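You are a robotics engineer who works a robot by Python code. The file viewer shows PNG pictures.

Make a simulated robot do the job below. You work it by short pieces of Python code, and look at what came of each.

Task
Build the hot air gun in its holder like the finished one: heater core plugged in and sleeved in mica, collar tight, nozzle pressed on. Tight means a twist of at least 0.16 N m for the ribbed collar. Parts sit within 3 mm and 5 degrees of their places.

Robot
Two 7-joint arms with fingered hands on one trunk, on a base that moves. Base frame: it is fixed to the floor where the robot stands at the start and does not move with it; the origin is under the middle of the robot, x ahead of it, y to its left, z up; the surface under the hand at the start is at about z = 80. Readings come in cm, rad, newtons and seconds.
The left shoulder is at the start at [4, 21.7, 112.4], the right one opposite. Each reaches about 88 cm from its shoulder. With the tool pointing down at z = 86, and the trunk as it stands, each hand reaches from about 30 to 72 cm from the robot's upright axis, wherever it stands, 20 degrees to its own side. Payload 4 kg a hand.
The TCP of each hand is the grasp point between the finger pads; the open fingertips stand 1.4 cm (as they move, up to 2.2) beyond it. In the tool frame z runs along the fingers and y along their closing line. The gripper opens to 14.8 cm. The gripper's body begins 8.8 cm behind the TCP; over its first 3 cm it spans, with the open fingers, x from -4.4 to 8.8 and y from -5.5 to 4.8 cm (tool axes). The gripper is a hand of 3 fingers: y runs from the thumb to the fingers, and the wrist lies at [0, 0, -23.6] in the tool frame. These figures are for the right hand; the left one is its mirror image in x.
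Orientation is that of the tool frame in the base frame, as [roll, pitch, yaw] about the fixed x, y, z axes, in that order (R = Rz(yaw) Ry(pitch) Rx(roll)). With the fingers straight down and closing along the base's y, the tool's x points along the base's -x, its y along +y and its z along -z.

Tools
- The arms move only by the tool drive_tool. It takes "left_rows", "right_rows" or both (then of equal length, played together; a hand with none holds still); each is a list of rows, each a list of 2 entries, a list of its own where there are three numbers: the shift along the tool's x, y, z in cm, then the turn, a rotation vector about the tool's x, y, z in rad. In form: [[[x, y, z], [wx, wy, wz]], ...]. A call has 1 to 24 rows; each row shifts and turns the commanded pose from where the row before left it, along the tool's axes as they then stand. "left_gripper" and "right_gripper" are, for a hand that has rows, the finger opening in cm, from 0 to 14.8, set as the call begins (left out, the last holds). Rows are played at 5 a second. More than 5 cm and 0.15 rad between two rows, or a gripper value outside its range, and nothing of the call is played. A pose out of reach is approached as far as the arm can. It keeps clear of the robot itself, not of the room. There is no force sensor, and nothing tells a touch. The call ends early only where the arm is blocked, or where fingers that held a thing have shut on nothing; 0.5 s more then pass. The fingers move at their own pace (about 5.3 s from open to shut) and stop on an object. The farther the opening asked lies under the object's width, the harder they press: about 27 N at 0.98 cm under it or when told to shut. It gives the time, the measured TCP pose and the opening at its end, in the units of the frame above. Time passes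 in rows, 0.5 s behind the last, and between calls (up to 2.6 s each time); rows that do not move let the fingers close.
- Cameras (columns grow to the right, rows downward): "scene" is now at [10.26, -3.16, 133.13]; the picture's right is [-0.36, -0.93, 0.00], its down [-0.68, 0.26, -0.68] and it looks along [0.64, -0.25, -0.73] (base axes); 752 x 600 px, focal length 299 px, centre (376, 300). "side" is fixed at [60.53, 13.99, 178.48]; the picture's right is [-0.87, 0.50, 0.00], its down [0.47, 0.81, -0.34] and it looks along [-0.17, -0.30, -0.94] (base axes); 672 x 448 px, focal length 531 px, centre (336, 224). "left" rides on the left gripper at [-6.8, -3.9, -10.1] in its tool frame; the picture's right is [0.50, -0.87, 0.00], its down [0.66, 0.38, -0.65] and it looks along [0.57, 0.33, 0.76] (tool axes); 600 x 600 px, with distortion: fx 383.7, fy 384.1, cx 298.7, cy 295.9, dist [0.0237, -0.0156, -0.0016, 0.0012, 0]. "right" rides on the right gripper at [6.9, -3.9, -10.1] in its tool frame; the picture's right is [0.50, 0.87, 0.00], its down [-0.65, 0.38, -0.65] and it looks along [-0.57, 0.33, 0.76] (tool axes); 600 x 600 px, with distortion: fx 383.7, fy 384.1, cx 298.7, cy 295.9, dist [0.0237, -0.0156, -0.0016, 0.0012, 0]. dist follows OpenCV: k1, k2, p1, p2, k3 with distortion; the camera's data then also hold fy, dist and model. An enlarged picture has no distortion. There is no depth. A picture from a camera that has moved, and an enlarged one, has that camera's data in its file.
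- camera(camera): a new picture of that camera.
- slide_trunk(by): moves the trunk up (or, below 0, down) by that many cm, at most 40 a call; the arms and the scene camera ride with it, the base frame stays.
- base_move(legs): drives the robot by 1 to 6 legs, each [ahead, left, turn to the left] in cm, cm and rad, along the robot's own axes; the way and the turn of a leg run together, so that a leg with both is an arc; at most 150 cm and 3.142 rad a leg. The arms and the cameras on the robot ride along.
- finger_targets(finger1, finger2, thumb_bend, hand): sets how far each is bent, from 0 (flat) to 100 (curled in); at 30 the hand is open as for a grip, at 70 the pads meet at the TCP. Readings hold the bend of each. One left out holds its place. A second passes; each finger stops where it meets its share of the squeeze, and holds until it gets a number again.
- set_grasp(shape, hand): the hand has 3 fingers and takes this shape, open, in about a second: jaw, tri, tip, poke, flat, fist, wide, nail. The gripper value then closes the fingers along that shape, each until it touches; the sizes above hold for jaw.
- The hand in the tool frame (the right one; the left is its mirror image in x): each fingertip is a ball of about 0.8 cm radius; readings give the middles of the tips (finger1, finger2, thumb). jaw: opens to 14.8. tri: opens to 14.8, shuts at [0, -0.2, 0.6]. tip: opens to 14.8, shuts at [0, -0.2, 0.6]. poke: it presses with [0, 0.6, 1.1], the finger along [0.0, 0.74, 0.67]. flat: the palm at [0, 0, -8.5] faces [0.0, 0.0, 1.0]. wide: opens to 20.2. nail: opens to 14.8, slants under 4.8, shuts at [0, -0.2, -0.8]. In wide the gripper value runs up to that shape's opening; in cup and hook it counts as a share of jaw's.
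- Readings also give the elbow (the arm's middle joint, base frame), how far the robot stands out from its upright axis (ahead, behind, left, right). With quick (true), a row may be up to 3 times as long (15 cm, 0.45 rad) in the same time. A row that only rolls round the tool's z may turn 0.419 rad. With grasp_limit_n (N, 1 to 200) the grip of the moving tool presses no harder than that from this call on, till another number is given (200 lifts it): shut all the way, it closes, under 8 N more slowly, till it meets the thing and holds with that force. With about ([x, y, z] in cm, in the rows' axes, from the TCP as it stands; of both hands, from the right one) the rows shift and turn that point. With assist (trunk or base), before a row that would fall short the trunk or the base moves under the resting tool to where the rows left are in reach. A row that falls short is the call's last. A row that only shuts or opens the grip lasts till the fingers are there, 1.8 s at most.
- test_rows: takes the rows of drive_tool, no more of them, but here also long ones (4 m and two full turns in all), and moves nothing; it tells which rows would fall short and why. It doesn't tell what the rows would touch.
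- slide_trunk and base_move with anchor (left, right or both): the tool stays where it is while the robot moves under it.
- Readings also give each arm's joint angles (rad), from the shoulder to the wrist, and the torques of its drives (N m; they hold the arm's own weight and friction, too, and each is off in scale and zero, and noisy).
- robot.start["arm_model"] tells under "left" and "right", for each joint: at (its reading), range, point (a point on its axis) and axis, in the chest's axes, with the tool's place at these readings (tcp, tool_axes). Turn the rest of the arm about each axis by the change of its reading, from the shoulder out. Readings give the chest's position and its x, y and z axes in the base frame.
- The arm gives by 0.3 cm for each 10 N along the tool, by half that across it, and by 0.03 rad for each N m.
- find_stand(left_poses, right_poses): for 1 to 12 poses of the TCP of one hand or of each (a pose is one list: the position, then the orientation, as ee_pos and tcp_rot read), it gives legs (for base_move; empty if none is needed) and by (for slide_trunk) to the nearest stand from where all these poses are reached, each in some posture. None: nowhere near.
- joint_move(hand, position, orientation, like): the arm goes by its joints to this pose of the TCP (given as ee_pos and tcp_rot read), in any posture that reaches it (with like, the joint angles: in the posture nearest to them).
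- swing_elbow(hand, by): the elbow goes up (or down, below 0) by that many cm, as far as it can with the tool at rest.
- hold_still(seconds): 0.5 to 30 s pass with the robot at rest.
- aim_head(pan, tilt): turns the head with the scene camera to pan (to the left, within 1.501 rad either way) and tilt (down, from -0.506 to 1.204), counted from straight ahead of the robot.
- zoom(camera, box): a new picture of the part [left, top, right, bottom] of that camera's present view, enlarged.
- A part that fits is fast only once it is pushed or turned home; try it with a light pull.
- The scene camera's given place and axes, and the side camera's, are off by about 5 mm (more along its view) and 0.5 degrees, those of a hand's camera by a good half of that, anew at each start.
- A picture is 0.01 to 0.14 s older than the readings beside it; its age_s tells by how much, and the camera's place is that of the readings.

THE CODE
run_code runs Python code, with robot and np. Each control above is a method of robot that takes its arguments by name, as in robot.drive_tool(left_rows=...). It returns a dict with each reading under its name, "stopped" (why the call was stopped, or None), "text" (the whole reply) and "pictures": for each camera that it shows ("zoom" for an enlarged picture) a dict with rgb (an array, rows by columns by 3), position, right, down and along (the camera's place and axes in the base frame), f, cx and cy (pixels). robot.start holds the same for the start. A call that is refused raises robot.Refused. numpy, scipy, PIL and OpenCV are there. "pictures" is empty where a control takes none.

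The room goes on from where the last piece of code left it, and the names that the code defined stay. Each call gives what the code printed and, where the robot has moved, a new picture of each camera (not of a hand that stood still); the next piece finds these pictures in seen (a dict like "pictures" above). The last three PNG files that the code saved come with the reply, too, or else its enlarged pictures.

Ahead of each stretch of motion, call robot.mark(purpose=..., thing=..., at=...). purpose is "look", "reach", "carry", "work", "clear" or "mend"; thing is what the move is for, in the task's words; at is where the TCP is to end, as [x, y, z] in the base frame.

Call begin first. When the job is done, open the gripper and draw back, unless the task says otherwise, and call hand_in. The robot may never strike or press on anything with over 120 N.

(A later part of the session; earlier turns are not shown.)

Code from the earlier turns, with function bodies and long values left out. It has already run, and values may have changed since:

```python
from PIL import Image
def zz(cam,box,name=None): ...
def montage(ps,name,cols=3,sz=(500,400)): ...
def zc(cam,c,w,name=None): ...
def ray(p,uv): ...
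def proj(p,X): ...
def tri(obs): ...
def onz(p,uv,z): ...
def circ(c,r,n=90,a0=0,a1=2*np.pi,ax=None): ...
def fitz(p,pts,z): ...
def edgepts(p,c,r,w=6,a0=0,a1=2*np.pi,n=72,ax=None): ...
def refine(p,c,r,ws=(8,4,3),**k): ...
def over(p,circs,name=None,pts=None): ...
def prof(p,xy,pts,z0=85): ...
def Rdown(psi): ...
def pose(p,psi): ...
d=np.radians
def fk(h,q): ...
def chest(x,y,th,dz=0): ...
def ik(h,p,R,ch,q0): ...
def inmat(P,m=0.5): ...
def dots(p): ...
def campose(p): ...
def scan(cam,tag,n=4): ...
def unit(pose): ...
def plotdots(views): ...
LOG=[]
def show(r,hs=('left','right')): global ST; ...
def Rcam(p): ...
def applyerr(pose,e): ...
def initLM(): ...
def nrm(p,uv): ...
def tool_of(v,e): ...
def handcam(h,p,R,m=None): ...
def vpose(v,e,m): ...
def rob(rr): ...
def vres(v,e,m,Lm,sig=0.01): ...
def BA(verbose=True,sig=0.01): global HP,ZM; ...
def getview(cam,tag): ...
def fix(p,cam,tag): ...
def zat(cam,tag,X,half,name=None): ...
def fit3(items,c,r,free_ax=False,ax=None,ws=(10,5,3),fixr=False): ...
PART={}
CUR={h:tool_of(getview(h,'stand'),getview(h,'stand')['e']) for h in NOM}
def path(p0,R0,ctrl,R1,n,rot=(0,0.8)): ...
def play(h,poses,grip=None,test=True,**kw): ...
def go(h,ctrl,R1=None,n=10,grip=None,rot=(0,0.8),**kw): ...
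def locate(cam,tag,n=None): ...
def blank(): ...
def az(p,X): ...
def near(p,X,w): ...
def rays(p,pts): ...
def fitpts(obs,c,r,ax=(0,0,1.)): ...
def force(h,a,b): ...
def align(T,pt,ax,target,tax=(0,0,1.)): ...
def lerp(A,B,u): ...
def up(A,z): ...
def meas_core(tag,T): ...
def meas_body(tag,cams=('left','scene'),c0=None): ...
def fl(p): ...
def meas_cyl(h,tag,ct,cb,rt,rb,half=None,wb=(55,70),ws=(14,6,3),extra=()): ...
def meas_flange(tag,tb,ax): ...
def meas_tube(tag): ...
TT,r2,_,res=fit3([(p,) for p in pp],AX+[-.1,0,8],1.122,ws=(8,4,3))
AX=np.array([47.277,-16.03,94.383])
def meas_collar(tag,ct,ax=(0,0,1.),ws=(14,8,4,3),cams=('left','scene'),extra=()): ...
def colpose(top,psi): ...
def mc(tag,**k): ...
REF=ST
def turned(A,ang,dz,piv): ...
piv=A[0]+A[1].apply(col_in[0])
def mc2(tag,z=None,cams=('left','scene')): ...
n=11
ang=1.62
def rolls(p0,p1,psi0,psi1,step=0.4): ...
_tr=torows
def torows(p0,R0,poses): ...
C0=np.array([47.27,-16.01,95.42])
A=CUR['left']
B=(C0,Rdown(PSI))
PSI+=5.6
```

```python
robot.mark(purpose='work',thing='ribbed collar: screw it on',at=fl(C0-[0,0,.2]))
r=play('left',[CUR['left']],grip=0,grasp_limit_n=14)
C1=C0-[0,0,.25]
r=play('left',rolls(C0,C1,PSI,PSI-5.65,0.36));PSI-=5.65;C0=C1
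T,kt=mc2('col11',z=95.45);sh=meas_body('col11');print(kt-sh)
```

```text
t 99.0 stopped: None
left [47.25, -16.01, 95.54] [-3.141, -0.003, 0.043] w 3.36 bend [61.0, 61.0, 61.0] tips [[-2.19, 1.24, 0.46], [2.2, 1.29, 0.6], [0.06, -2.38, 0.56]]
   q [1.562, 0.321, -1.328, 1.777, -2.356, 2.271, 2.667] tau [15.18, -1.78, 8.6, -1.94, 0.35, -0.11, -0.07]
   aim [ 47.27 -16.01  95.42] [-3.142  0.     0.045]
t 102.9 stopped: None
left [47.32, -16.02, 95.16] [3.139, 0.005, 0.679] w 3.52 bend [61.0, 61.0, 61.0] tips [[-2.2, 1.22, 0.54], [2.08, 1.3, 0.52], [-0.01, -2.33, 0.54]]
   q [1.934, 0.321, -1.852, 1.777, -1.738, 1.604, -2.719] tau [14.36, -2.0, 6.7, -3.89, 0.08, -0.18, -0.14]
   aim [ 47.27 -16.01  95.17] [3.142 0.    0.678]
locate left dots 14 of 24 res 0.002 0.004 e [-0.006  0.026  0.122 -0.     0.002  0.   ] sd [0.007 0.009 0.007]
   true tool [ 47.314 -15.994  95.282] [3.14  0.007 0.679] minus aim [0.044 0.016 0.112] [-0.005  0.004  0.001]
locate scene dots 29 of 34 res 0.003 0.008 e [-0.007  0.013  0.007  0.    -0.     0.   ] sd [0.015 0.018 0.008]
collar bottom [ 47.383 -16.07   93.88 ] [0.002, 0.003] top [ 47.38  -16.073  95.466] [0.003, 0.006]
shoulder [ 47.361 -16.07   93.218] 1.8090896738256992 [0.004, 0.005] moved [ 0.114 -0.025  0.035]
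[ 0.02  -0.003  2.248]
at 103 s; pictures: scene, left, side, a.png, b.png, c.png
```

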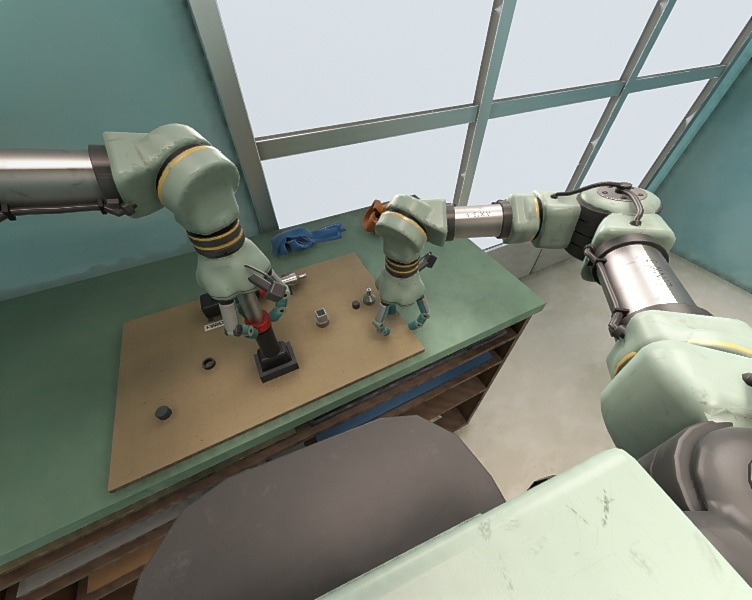

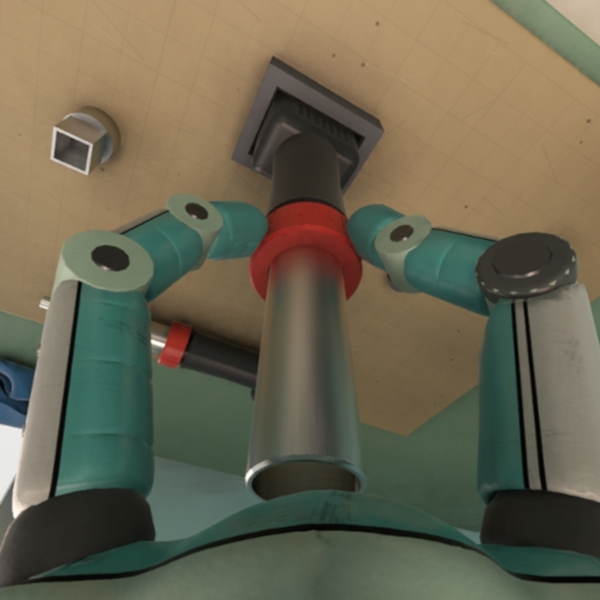

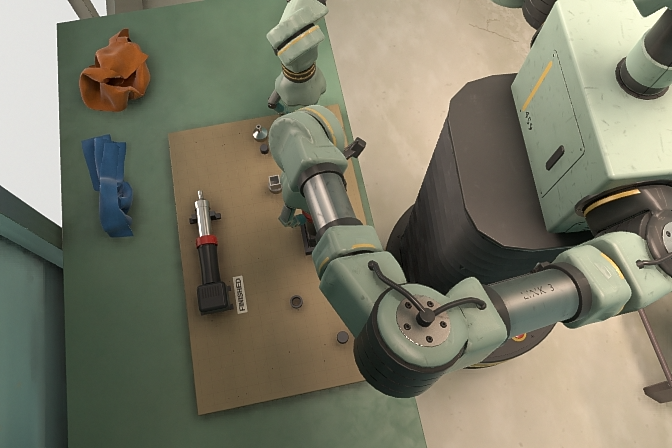

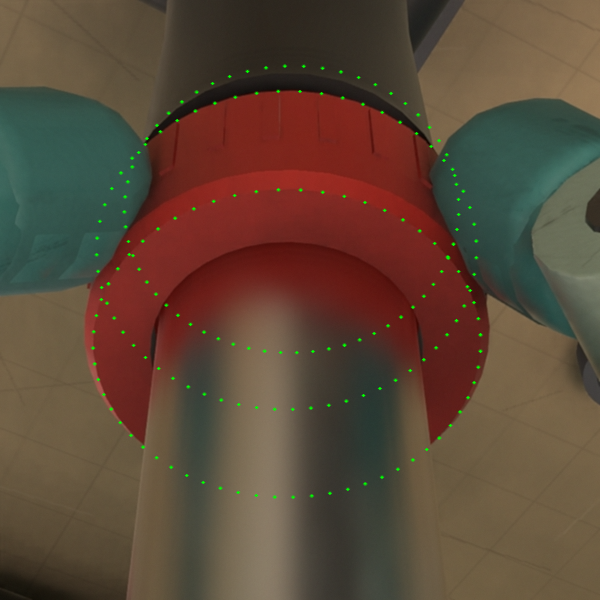

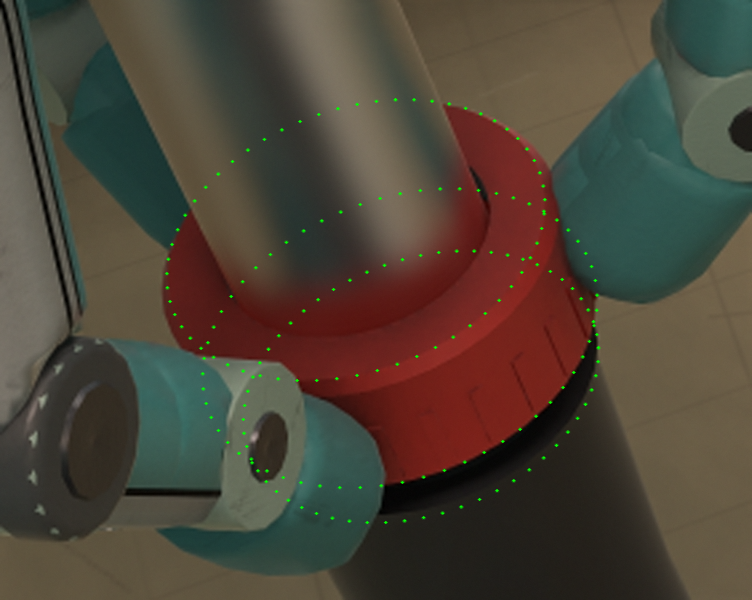

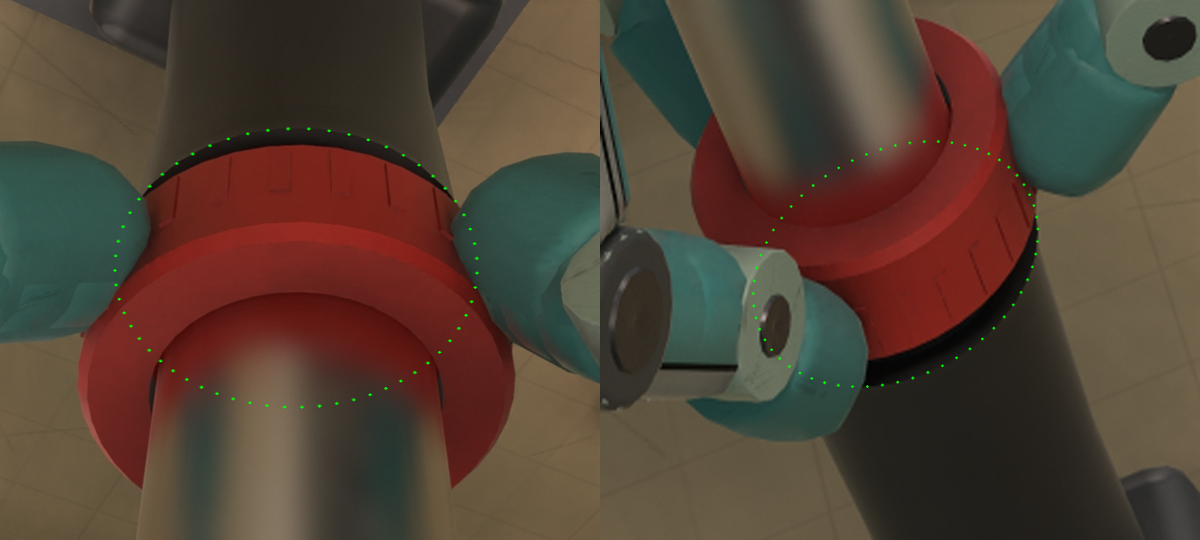

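```python
robot.mark(purpose='work',thing='ribbed collar: wind the wrist back for the next stroke',at=fl(C0))
C1=C0+[0,0,.08]
r=play('left',[CUR['left']]*2+rolls(C0,C1,PSI,PSI+5.6),grip=5.6);PSI+=5.6;C0=C1
robot.mark(purpose='work',thing='ribbed collar: screw it on',at=fl(C0-[0,0,.2]))
r=play('left',[CUR['left']],grip=0,grasp_limit_n=14)
C1=C0-[0,0,.2]
r=play('left',rolls(C0,C1,PSI,PSI-5.6,0.36));PSI-=5.6;C0=C1
T,kt=mc2('col12',z=95.28);sh=meas_body('col12');print(kt-sh)
```

```text
t 107.6 stopped: None
left [47.27, -15.98, 95.16] [3.139, -0.003, -0.005] w 5.59 bend [55.0, 55.0, 55.0] tips [[-3.09, 1.79, 0.43], [3.06, 1.77, 0.61], [0.02, -3.63, 0.59]]
   q [1.564, 0.328, -1.339, 1.785, -2.344, 2.25, 2.635] tau [14.94, -1.42, 8.84, -1.61, 0.34, 0.03, -0.06]
   aim [ 47.27 -16.01  95.25] [-3.142  0.    -0.005]
t 109.3 stopped: None
left [47.16, -16.01, 95.21] [3.138, -0.002, -0.007] w 3.33 bend [61.0, 62.0, 61.0] tips [[-2.13, 1.23, 0.64], [2.16, 1.05, 0.54], [-0.02, -2.33, 0.63]]
   q [1.562, 0.328, -1.34, 1.784, -2.344, 2.246, 2.634] tau [16.07, -2.3, 9.03, -2.01, 0.46, 0.03, -0.12]
   aim [ 47.27 -16.01  95.25] [-3.142  0.    -0.005]
t 113.3 stopped: None
left [47.29, -16.21, 95.11] [-3.141, 0.003, 0.681] w 3.29 bend [61.0, 62.0, 61.0] tips [[-2.13, 1.23, 0.64], [2.16, 1.05, 0.54], [-0.02, -2.33, 0.63]]
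   q [1.939, 0.312, -1.862, 1.772, -1.731, 1.597, -2.716] tau [16.21, -2.03, 9.11, -4.02, 0.36, -0.07, -0.06]
   aim [ 47.27 -16.01  95.05] [3.142 0.    0.678]
locate left dots 14 of 24 res 0.002 0.005 e [ 0.06   0.043  0.039 -0.     0.001  0.   ] sd [0.006 0.008 0.007]
   true tool [ 47.35  -16.167  95.149] [-3.141  0.004  0.681] minus aim [ 0.08  -0.157  0.099] [-0.002  0.004  0.003]
locate scene dots 29 of 34 res 0.003 0.008 e [-0.006  0.01   0.003  0.    -0.    -0.   ] sd [0.015 0.018 0.008]
collar bottom [ 47.336 -16.211  93.789] [0.002, 0.003] top [ 47.323 -16.22   95.385] [0.004, 0.006]
shoulder [ 47.393 -16.094  93.122] 1.7723988808738045 [0.014, 0.013] moved [ 0.146 -0.049 -0.06 ]
[-0.07  -0.126  2.263]
at 113 s; pictures: scene, side, a.png, b.png, c.png
```

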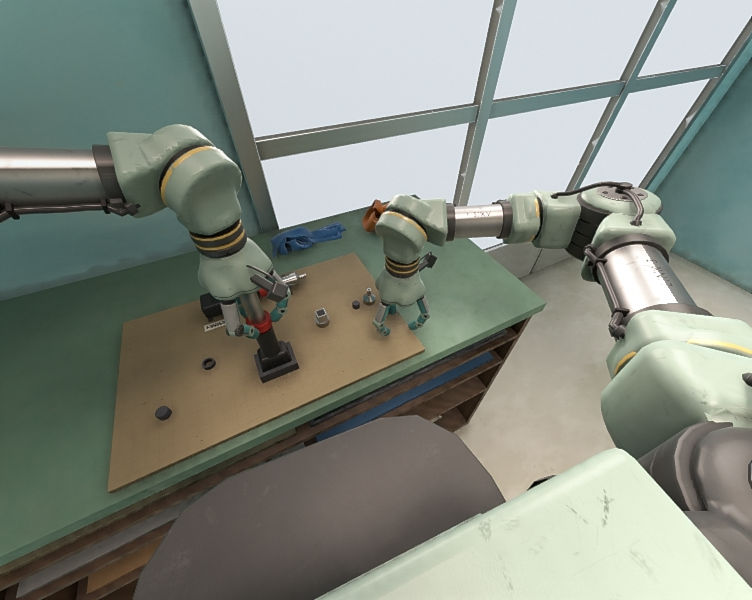

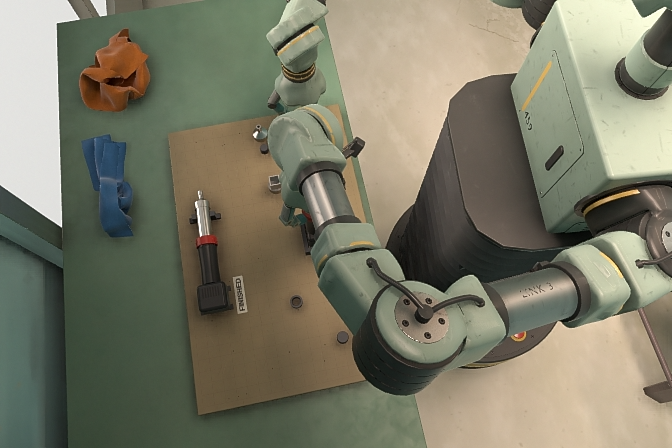

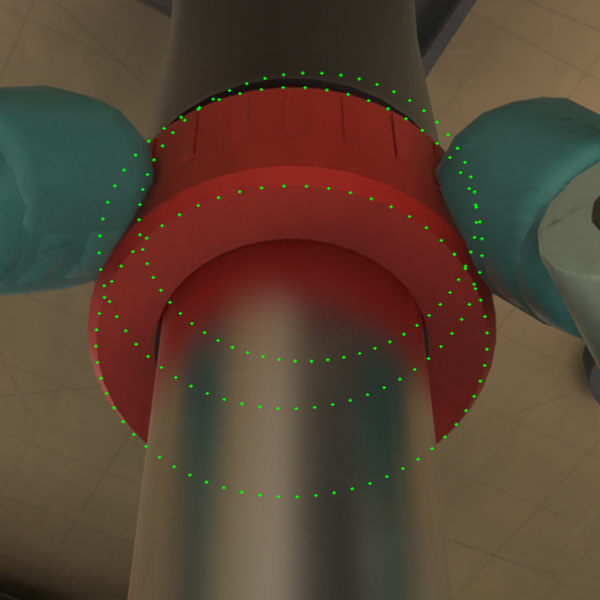

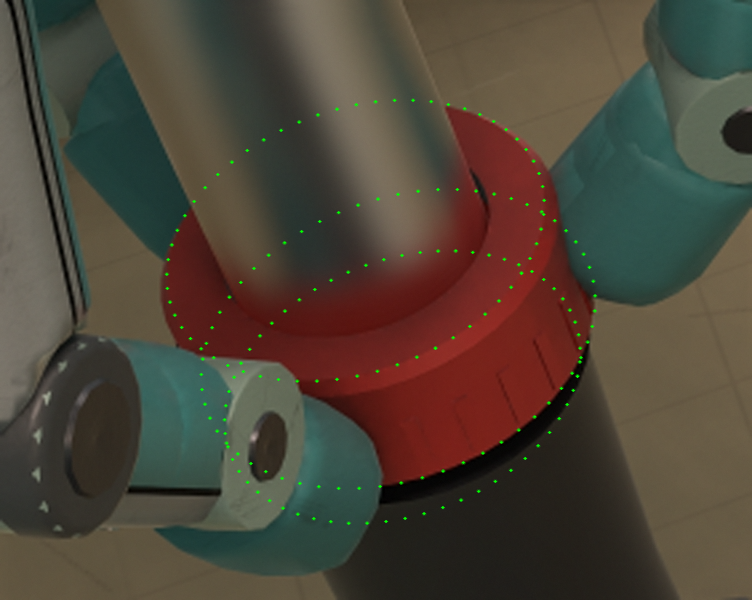

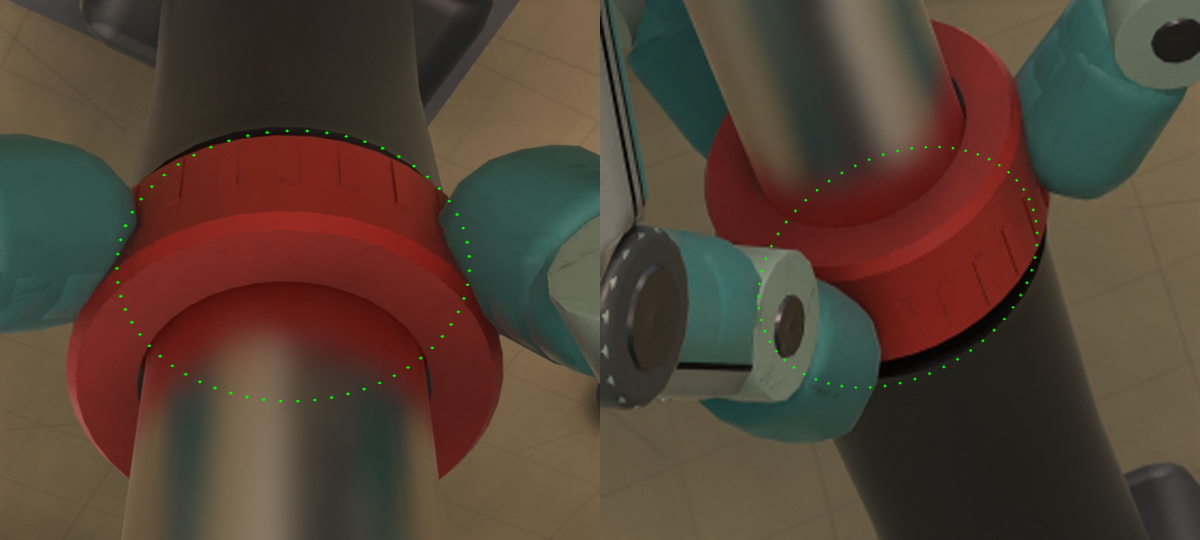

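```python
robot.mark(purpose='work',thing='ribbed collar: wind the wrist back for the last stroke',at=fl(C0))
r=play('left',[CUR['left']]*2+rolls(C0,C0,PSI,PSI+5.2),grip=5.6);PSI+=5.2
T,kt=mc2('col13',z=95.28);sh=meas_body('col13',c0=np.r_[kt[:2],93.18]);print(kt-sh)
```

```text
t 117.9 stopped: None
left [47.27, -15.95, 95.18] [3.138, -0.002, -0.397] w 5.52 bend [55.0, 55.0, 55.0] tips [[-3.04, 1.73, 0.7], [3.1, 1.69, 0.52], [0.0, -3.58, 0.56]]
   q [1.602, 0.337, -1.398, 1.787, -2.264, 2.161, 2.295] tau [15.57, -2.36, 8.24, -1.9, 0.34, 0.06, -0.07]
   aim [ 47.27 -16.01  95.05] [-3.142  0.    -0.405]
locate left dots 14 of 22 res 0.002 0.009 e [-0.021 -0.016 -0.041 -0.    -0.    -0.002] sd [0.009 0.007 0.014]
   true tool [ 47.249 -15.966  95.139] [ 3.138 -0.002 -0.399] minus aim [-0.021  0.044  0.089] [-0.004 -0.001  0.006]
locate scene dots 29 of 34 res 0.003 0.008 e [-0.01   0.01   0.006  0.    -0.     0.   ] sd [0.015 0.018 0.008]
collar bottom [ 47.262 -16.036  93.675] [0.003, 0.003] top [ 47.244 -16.024  95.272] [0.002, 0.005]
shoulder [ 47.308 -16.052  93.145] 1.831952056003758 [0.015, 0.004] moved [ 0.061 -0.006 -0.038]
[-0.064  0.028  2.128]
at 118 s; pictures: scene, left, side, a.png, b.png, c.png
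```

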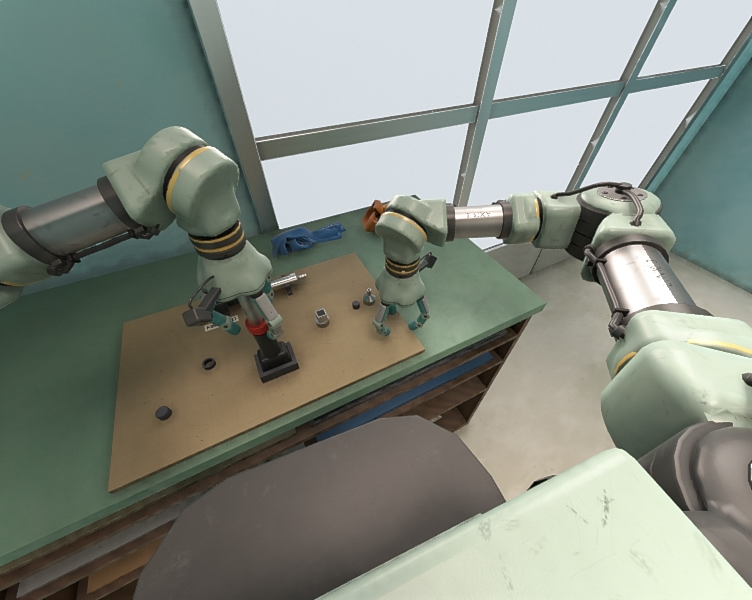

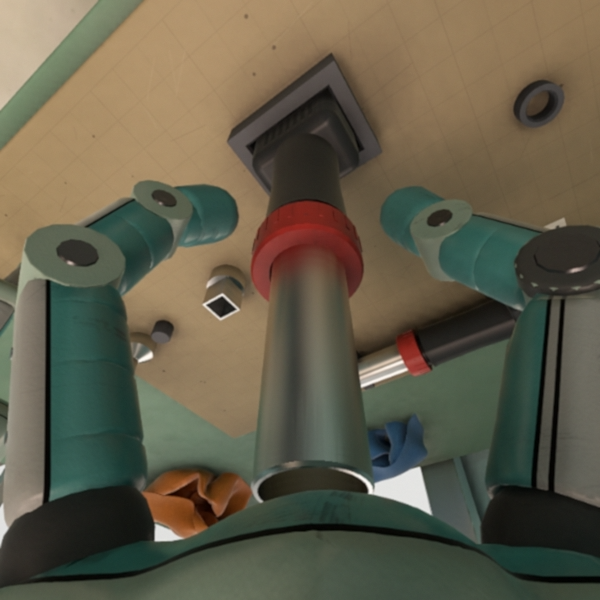

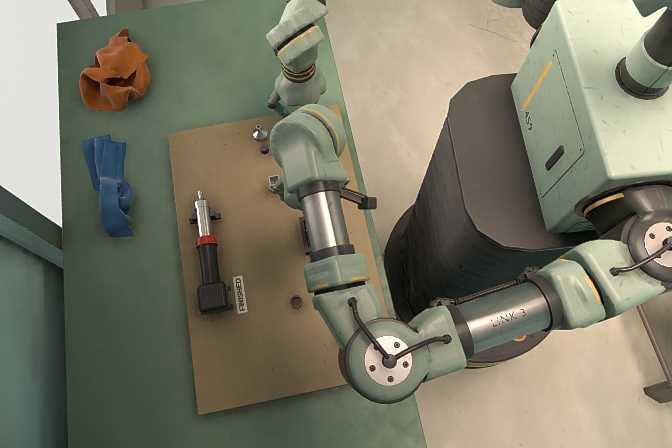

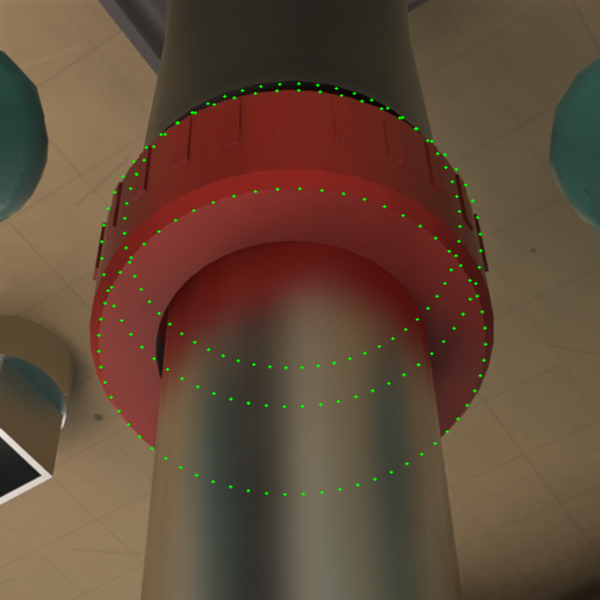

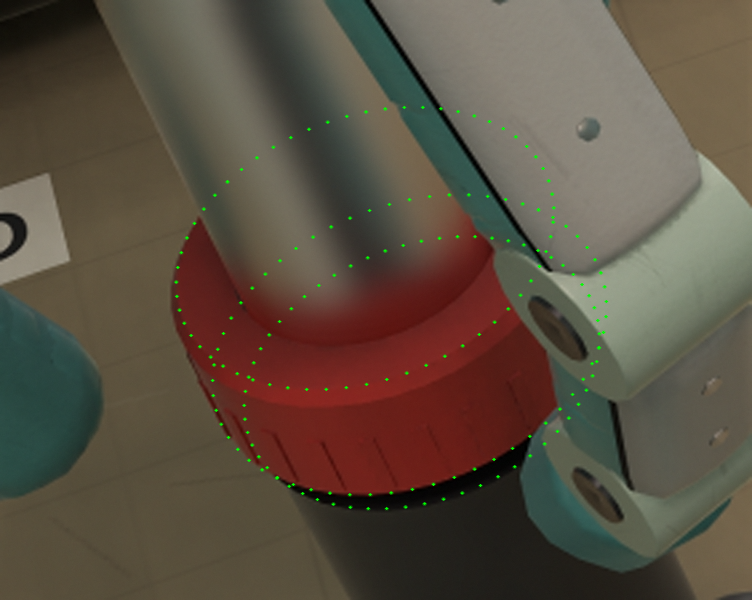

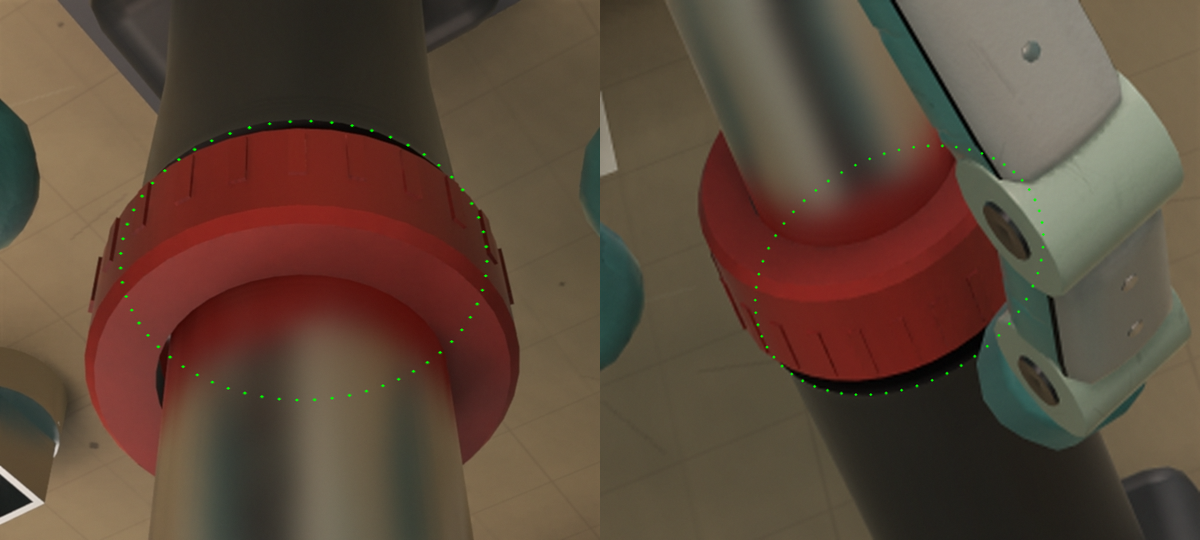

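```python
robot.mark(purpose='work',thing='ribbed collar: tighten it',at=fl(C0-[0,0,.25]))
r=play('left',[CUR['left']],grip=0,grasp_limit_n=16)
C1=C0+[0,0.03,-.25]
r=play('left',rolls(C0,C1,PSI,PSI-2.3,0.33));PSI-=2.3;C0=C1
rr=robot.camera(camera='left');print(rr.keys());print([robot.camera(camera='left').get('left_joint torques') for i in range(3)])
print([l['left_joint torques'][6] for l in LOG])
RB=[zz('left',[220,170,400,350],'a')]
```

```text
t 119.4 stopped: None
left [47.25, -15.97, 95.13] [3.14, -0.004, -0.401] w 3.43 bend [62.0, 61.0, 60.0] tips [[-2.12, 1.19, 0.66], [2.19, 1.23, 0.56], [0.01, -2.38, 0.52]]
   q [1.602, 0.337, -1.4, 1.787, -2.262, 2.159, 2.293] tau [15.67, -1.67, 9.0, -1.82, 0.35, 0.01, -0.11]
   aim [ 47.27 -16.01  95.05] [-3.142  0.    -0.405]
t 121.5 stopped: None
left [47.4, -15.99, 94.93] [-3.137, -0.005, -2.699] w 3.42 bend [63.0, 61.0, 61.0] tips [[-1.72, 1.33, 0.47], [2.41, 0.95, 0.56], [0.01, -2.38, 0.52]]
   q [1.799, 0.346, -1.676, 1.782, -1.936, 1.806, 0.141] tau [14.74, -2.11, 8.61, -2.02, 0.59, -0.08, -0.36]
   aim [ 47.27 -15.98  94.8 ] [ 3.142  0.    -2.705]
dict_keys(['stopped', 'text', 'taken', 'pictures'])
[None, None, None]
[-0.12, -0.07, -0.08, -0.03, -0.04, -0.11, -0.1, -0.08, -0.08, -0.09, -0.1, -0.07, -0.09, -0.05, -0.11, -0.1, -0.09, -0.06, -0.05, -0.07, -0.02, -0.07, -0.1, -0.11, -0.05, -0.07, -0.09, -0.16, -0.07, -0.05, -0.05, -0.04, -0.16, -0.18, -0.17, -0.06, -0.07, -0.14, -0.06, -0.12, -0.06, -0.07, -0.11, -0.36]
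at 122 s; pictures: scene, left, side, a.png
```

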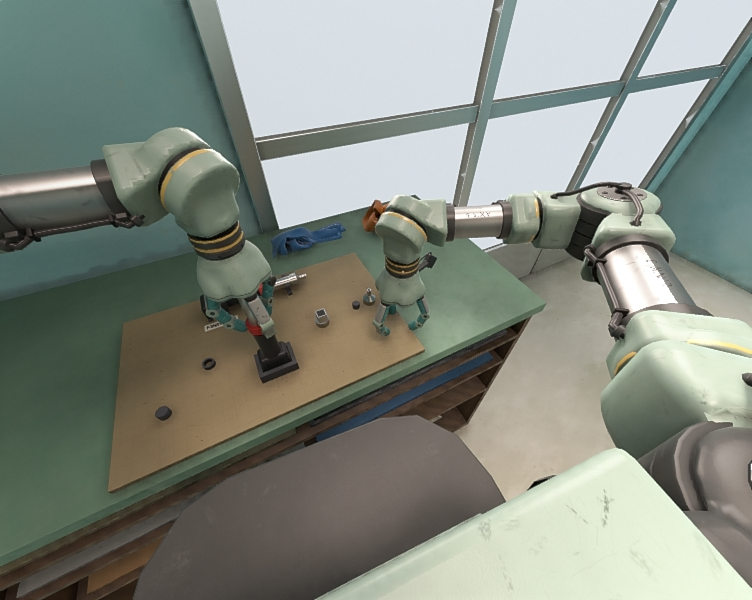

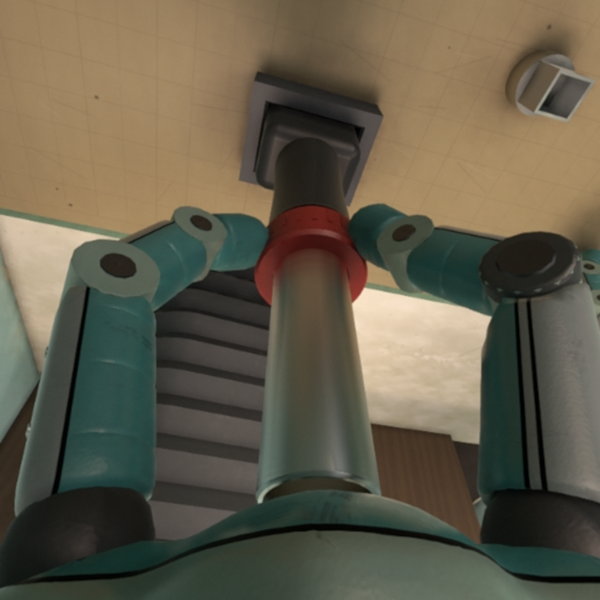

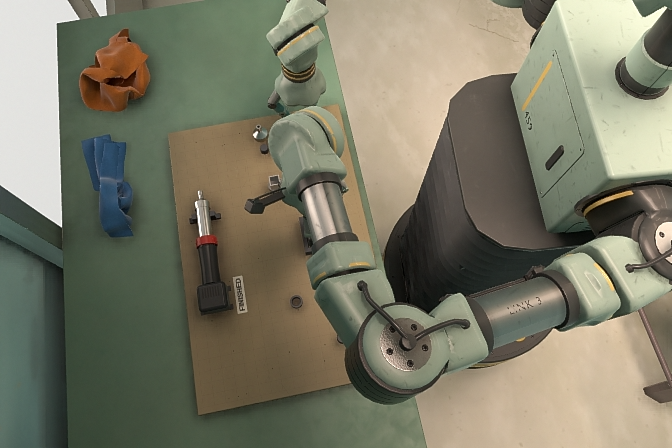

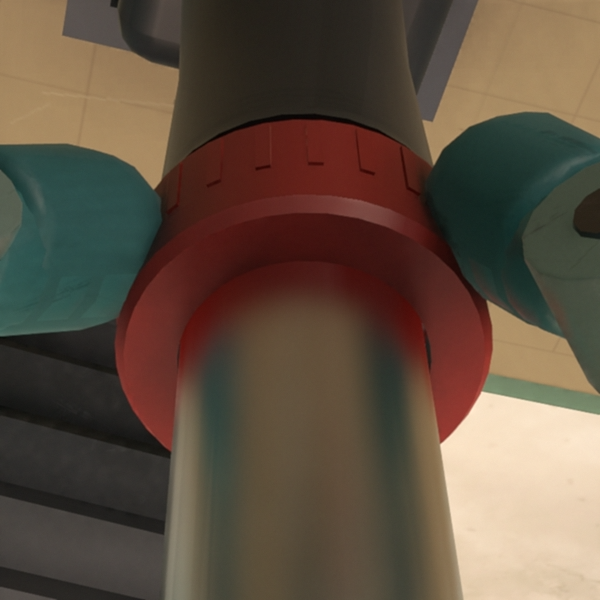

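```python
T,kt=mc2('col14',z=95.25)
p=zat('left','col14',AX-[0,0,11],6,'c')
pl=zat('left','col14',TT,2.5);ps=zat('scene','col14',AX+[0,0,-3],12)
Image.fromarray(ps['rgb']).save('b.png')
```

```text
locate left dots 5 of 6 res 0.002 0.004 e [ 0.022  0.056  0.065  0.002 -0.    -0.001] sd [0.017 0.018 0.014]
   true tool [ 47.422 -15.934  94.995] [-3.139 -0.004 -2.7  ] minus aim [0.152 0.046 0.195] [-0.004  0.003  0.005]
locate scene dots 30 of 35 res 0.002 0.009 e [-0.002  0.019 -0.003  0.    -0.     0.   ] sd [0.015 0.018 0.008]
collar bottom [ 47.487 -15.949  93.444] [0.008, 0.016] top [ 47.43  -15.945  95.044] [0.012, 0.015]
at 122 s; pictures: a.png, c.png, b.png
```

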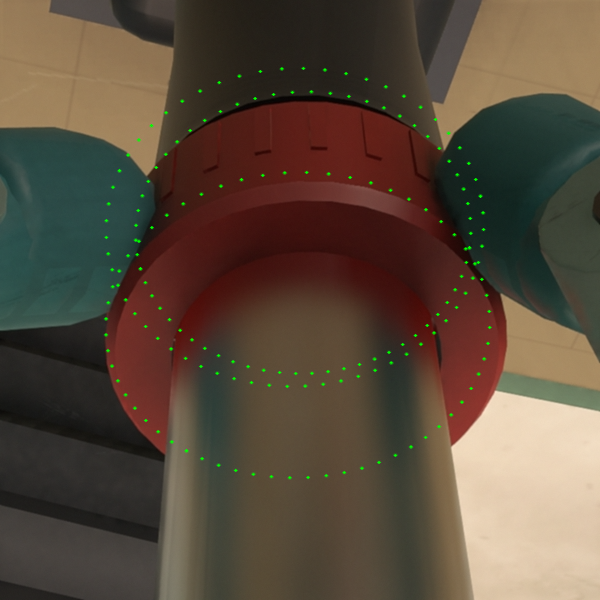

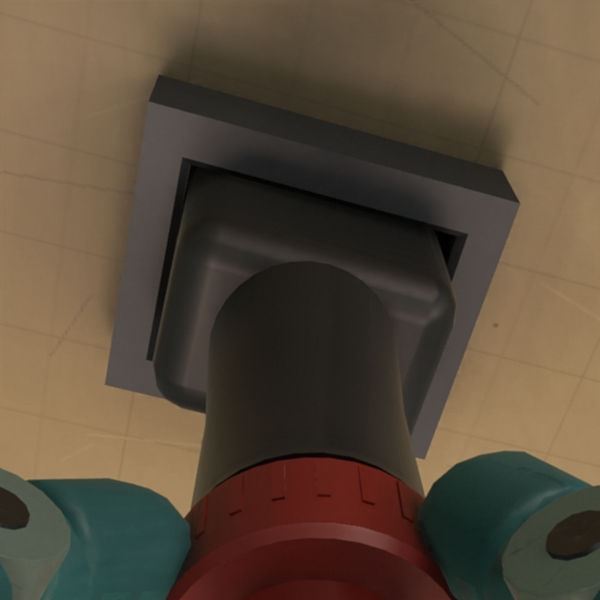

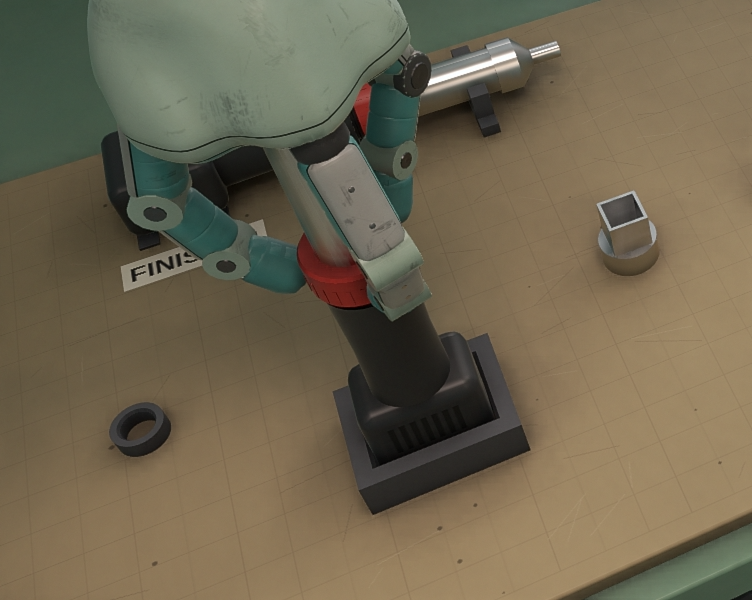

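```python
r=play('left',[(C0,Rdown(PSI-a)) for a in(.05,.1)]);PSI-=.1
RB.append(zz('left',[220,170,400,350]));T=locate('left','col15')
montage(RB,'a',2,(600,600))
```

```text
t 122.3 stopped: None
left [47.35, -15.98, 94.94] [-3.141, -0.006, -2.786] w 3.4 bend [62.0, 61.0, 61.0] tips [[-1.75, 1.45, 0.44], [2.37, 0.86, 0.65], [0.01, -2.38, 0.52]]
   q [1.805, 0.34, -1.682, 1.775, -1.923, 1.799, 0.054] tau [14.93, -3.66, 8.75, -2.33, 0.64, -0.5, -0.63]
   aim [ 47.27 -15.98  94.8 ] [-3.142  0.    -2.805]
locate left dots 6 of 8 res 0.002 0.004 e [ 0.047 -0.06   0.053  0.    -0.    -0.002] sd [0.015 0.015 0.01 ]
   true tool [ 47.397 -16.04   94.993] [-3.141 -0.006 -2.788] minus aim [ 0.127 -0.06   0.193] [-0.002  0.005  0.017]
at 122 s; pictures: scene, left, side, a.png
```

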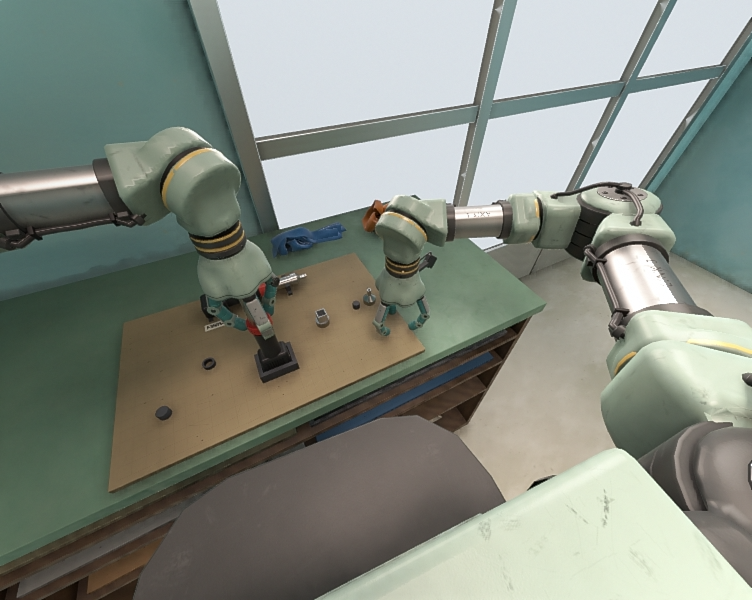

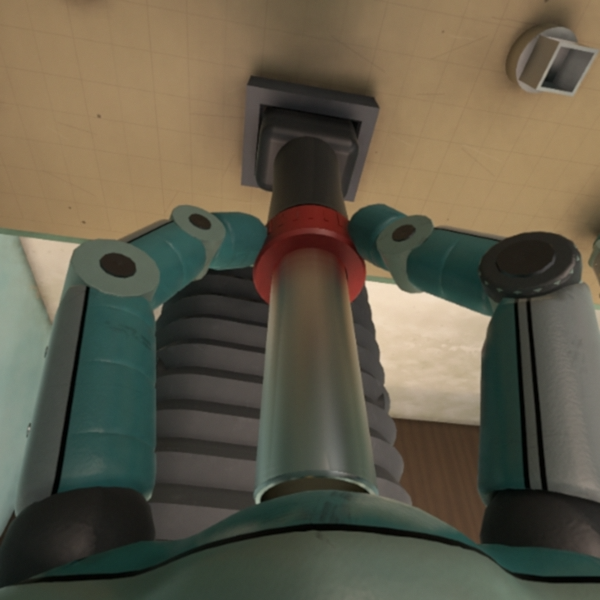

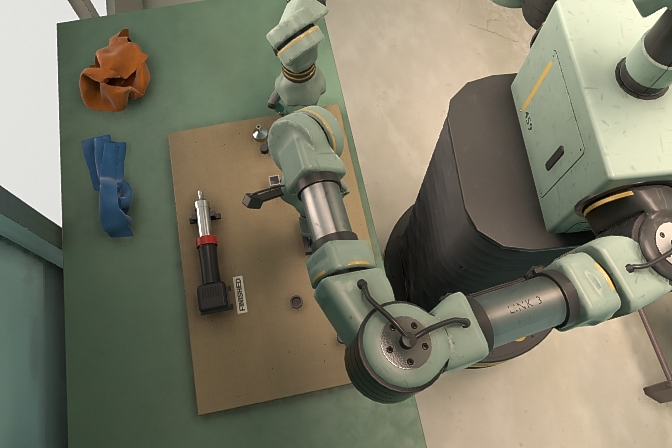

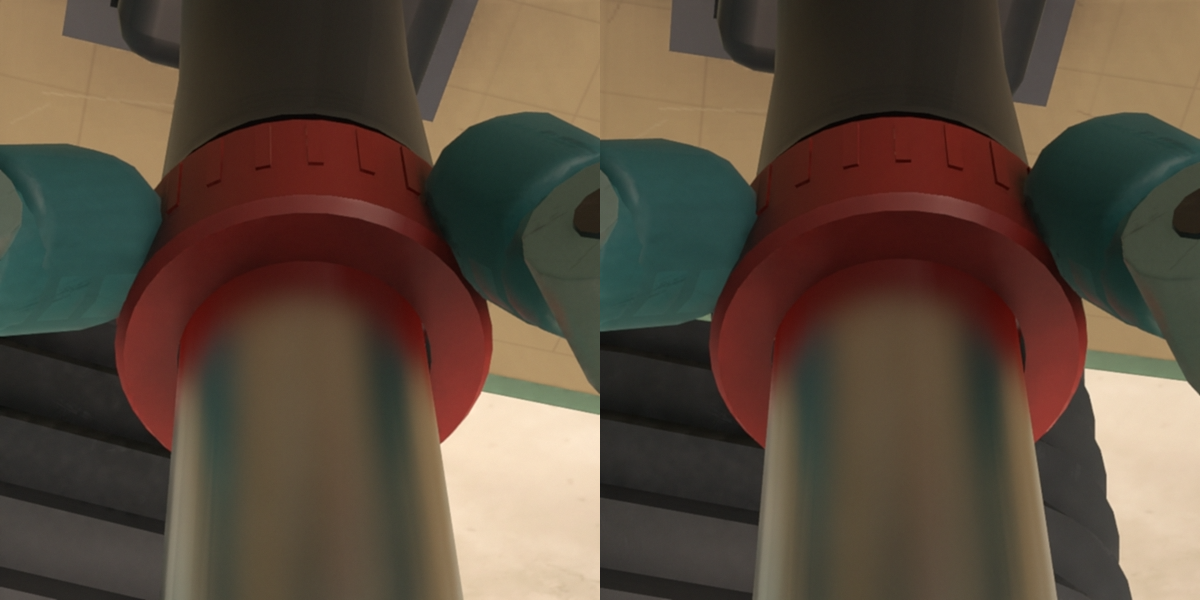

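```python
A=CUR['left'];g=A[0]
robot.mark(purpose='clear',thing='ribbed collar',at=[50,8,107])
r=play('left',[A]*3+path(*A,[g+[0,0,8],g+[0,0,12.5],[50,8,107]],A[1],15),grip=6.2)
TL=locate('left','col16');locate('scene','col16');locate('side','col16');TR=locate('right','col16')
pp=[zat(cam,'col16',AX+[0,0,4],5.5) for cam in('scene','side')]
TT,r2,_,res=fit3([(p,) for p in pp],TT,1.122,ws=(8,4,3));print('tube top',TT,r2,res)
_,kt=mc2('col16',z=95.2,cams=('scene','side'))
PN=[zat(cam,'col16',PART['noz']-[0,0,1.5],3.5) for cam in('scene','side')]
c2,r3,_,res=fit3([(p,) for p in PN],PART['noz'],.46,ws=(3,3));print('noz',c2,r3,res,c2-PART['noz'])
montage([over(p,[(TT,r2)]) for p in pp]+[over(p,[(c2,r3)]) for p in PN],'c',2,(700,540))
```

```text
t 128.0 stopped: None
left [50.17, 8.08, 106.68] [-3.138, -0.007, -2.802] w 6.22 bend [53.0, 53.0, 53.0] tips [[-3.43, 2.03, 0.63], [3.36, 1.87, 0.61], [-0.08, -3.78, 0.58]]
   q [2.173, 0.967, -1.731, 2.046, -1.841, 2.121, -0.456] tau [10.38, -7.09, 7.86, -4.55, 0.46, 0.03, -0.11]
   aim [ 50.   8. 107.] [-3.142  0.    -2.805]
locate left dots 8 of 10 res 0.001 0.007 e [-0.024 -0.02   0.085  0.002 -0.    -0.   ] sd [0.026 0.021 0.027]
   true tool [ 50.146   8.06  106.765] [-3.139 -0.006 -2.802] minus aim [ 0.146  0.06  -0.235] [-0.004  0.005  0.003]
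locate scene dots 30 of 35 res 0.003 0.008 e [-0.005  0.017  0.004  0.    -0.     0.   ] sd [0.015 0.018 0.008]
locate side dots 28 of 46 res 0.002 0.006 e [ 0.     0.005  0.004 -0.     0.    -0.   ] sd [0.033 0.035 0.012]
locate right dots 7 of 7 res 0.002 0.003 e [ 0.062 -0.066 -0.074 -0.    -0.     0.002] sd [0.011 0.018 0.019]
   true tool [ 37.182 -39.576  83.086] [-3.14   0.002 -2.096] minus aim [ 0.216 -0.107 -0.014] [ 0.001 -0.003 -0.002]
tube top [ 47.298 -16.025 102.378] 1.1238650775231573 [0.0, 0.0]
locate scene dots 30 of 35 res 0.003 0.008 e [-0.007  0.017  0.004  0.    -0.     0.   ] sd [0.015 0.018 0.008]
locate side dots 28 of 46 res 0.002 0.006 e [ 0.001  0.002  0.003 -0.     0.    -0.   ] sd [0.033 0.035 0.012]
collar bottom [ 47.228 -16.043  93.655] [0.003, 0.004] top [ 47.244 -16.036  95.214] [0.005, 0.003]
noz [ 46.674 -40.627  84.991] 0.4636975041659838 [0.004, 0.004] [-0.003  0.006  0.005]
at 128 s; pictures: scene, left, side, a.png, b.png, c.png
```

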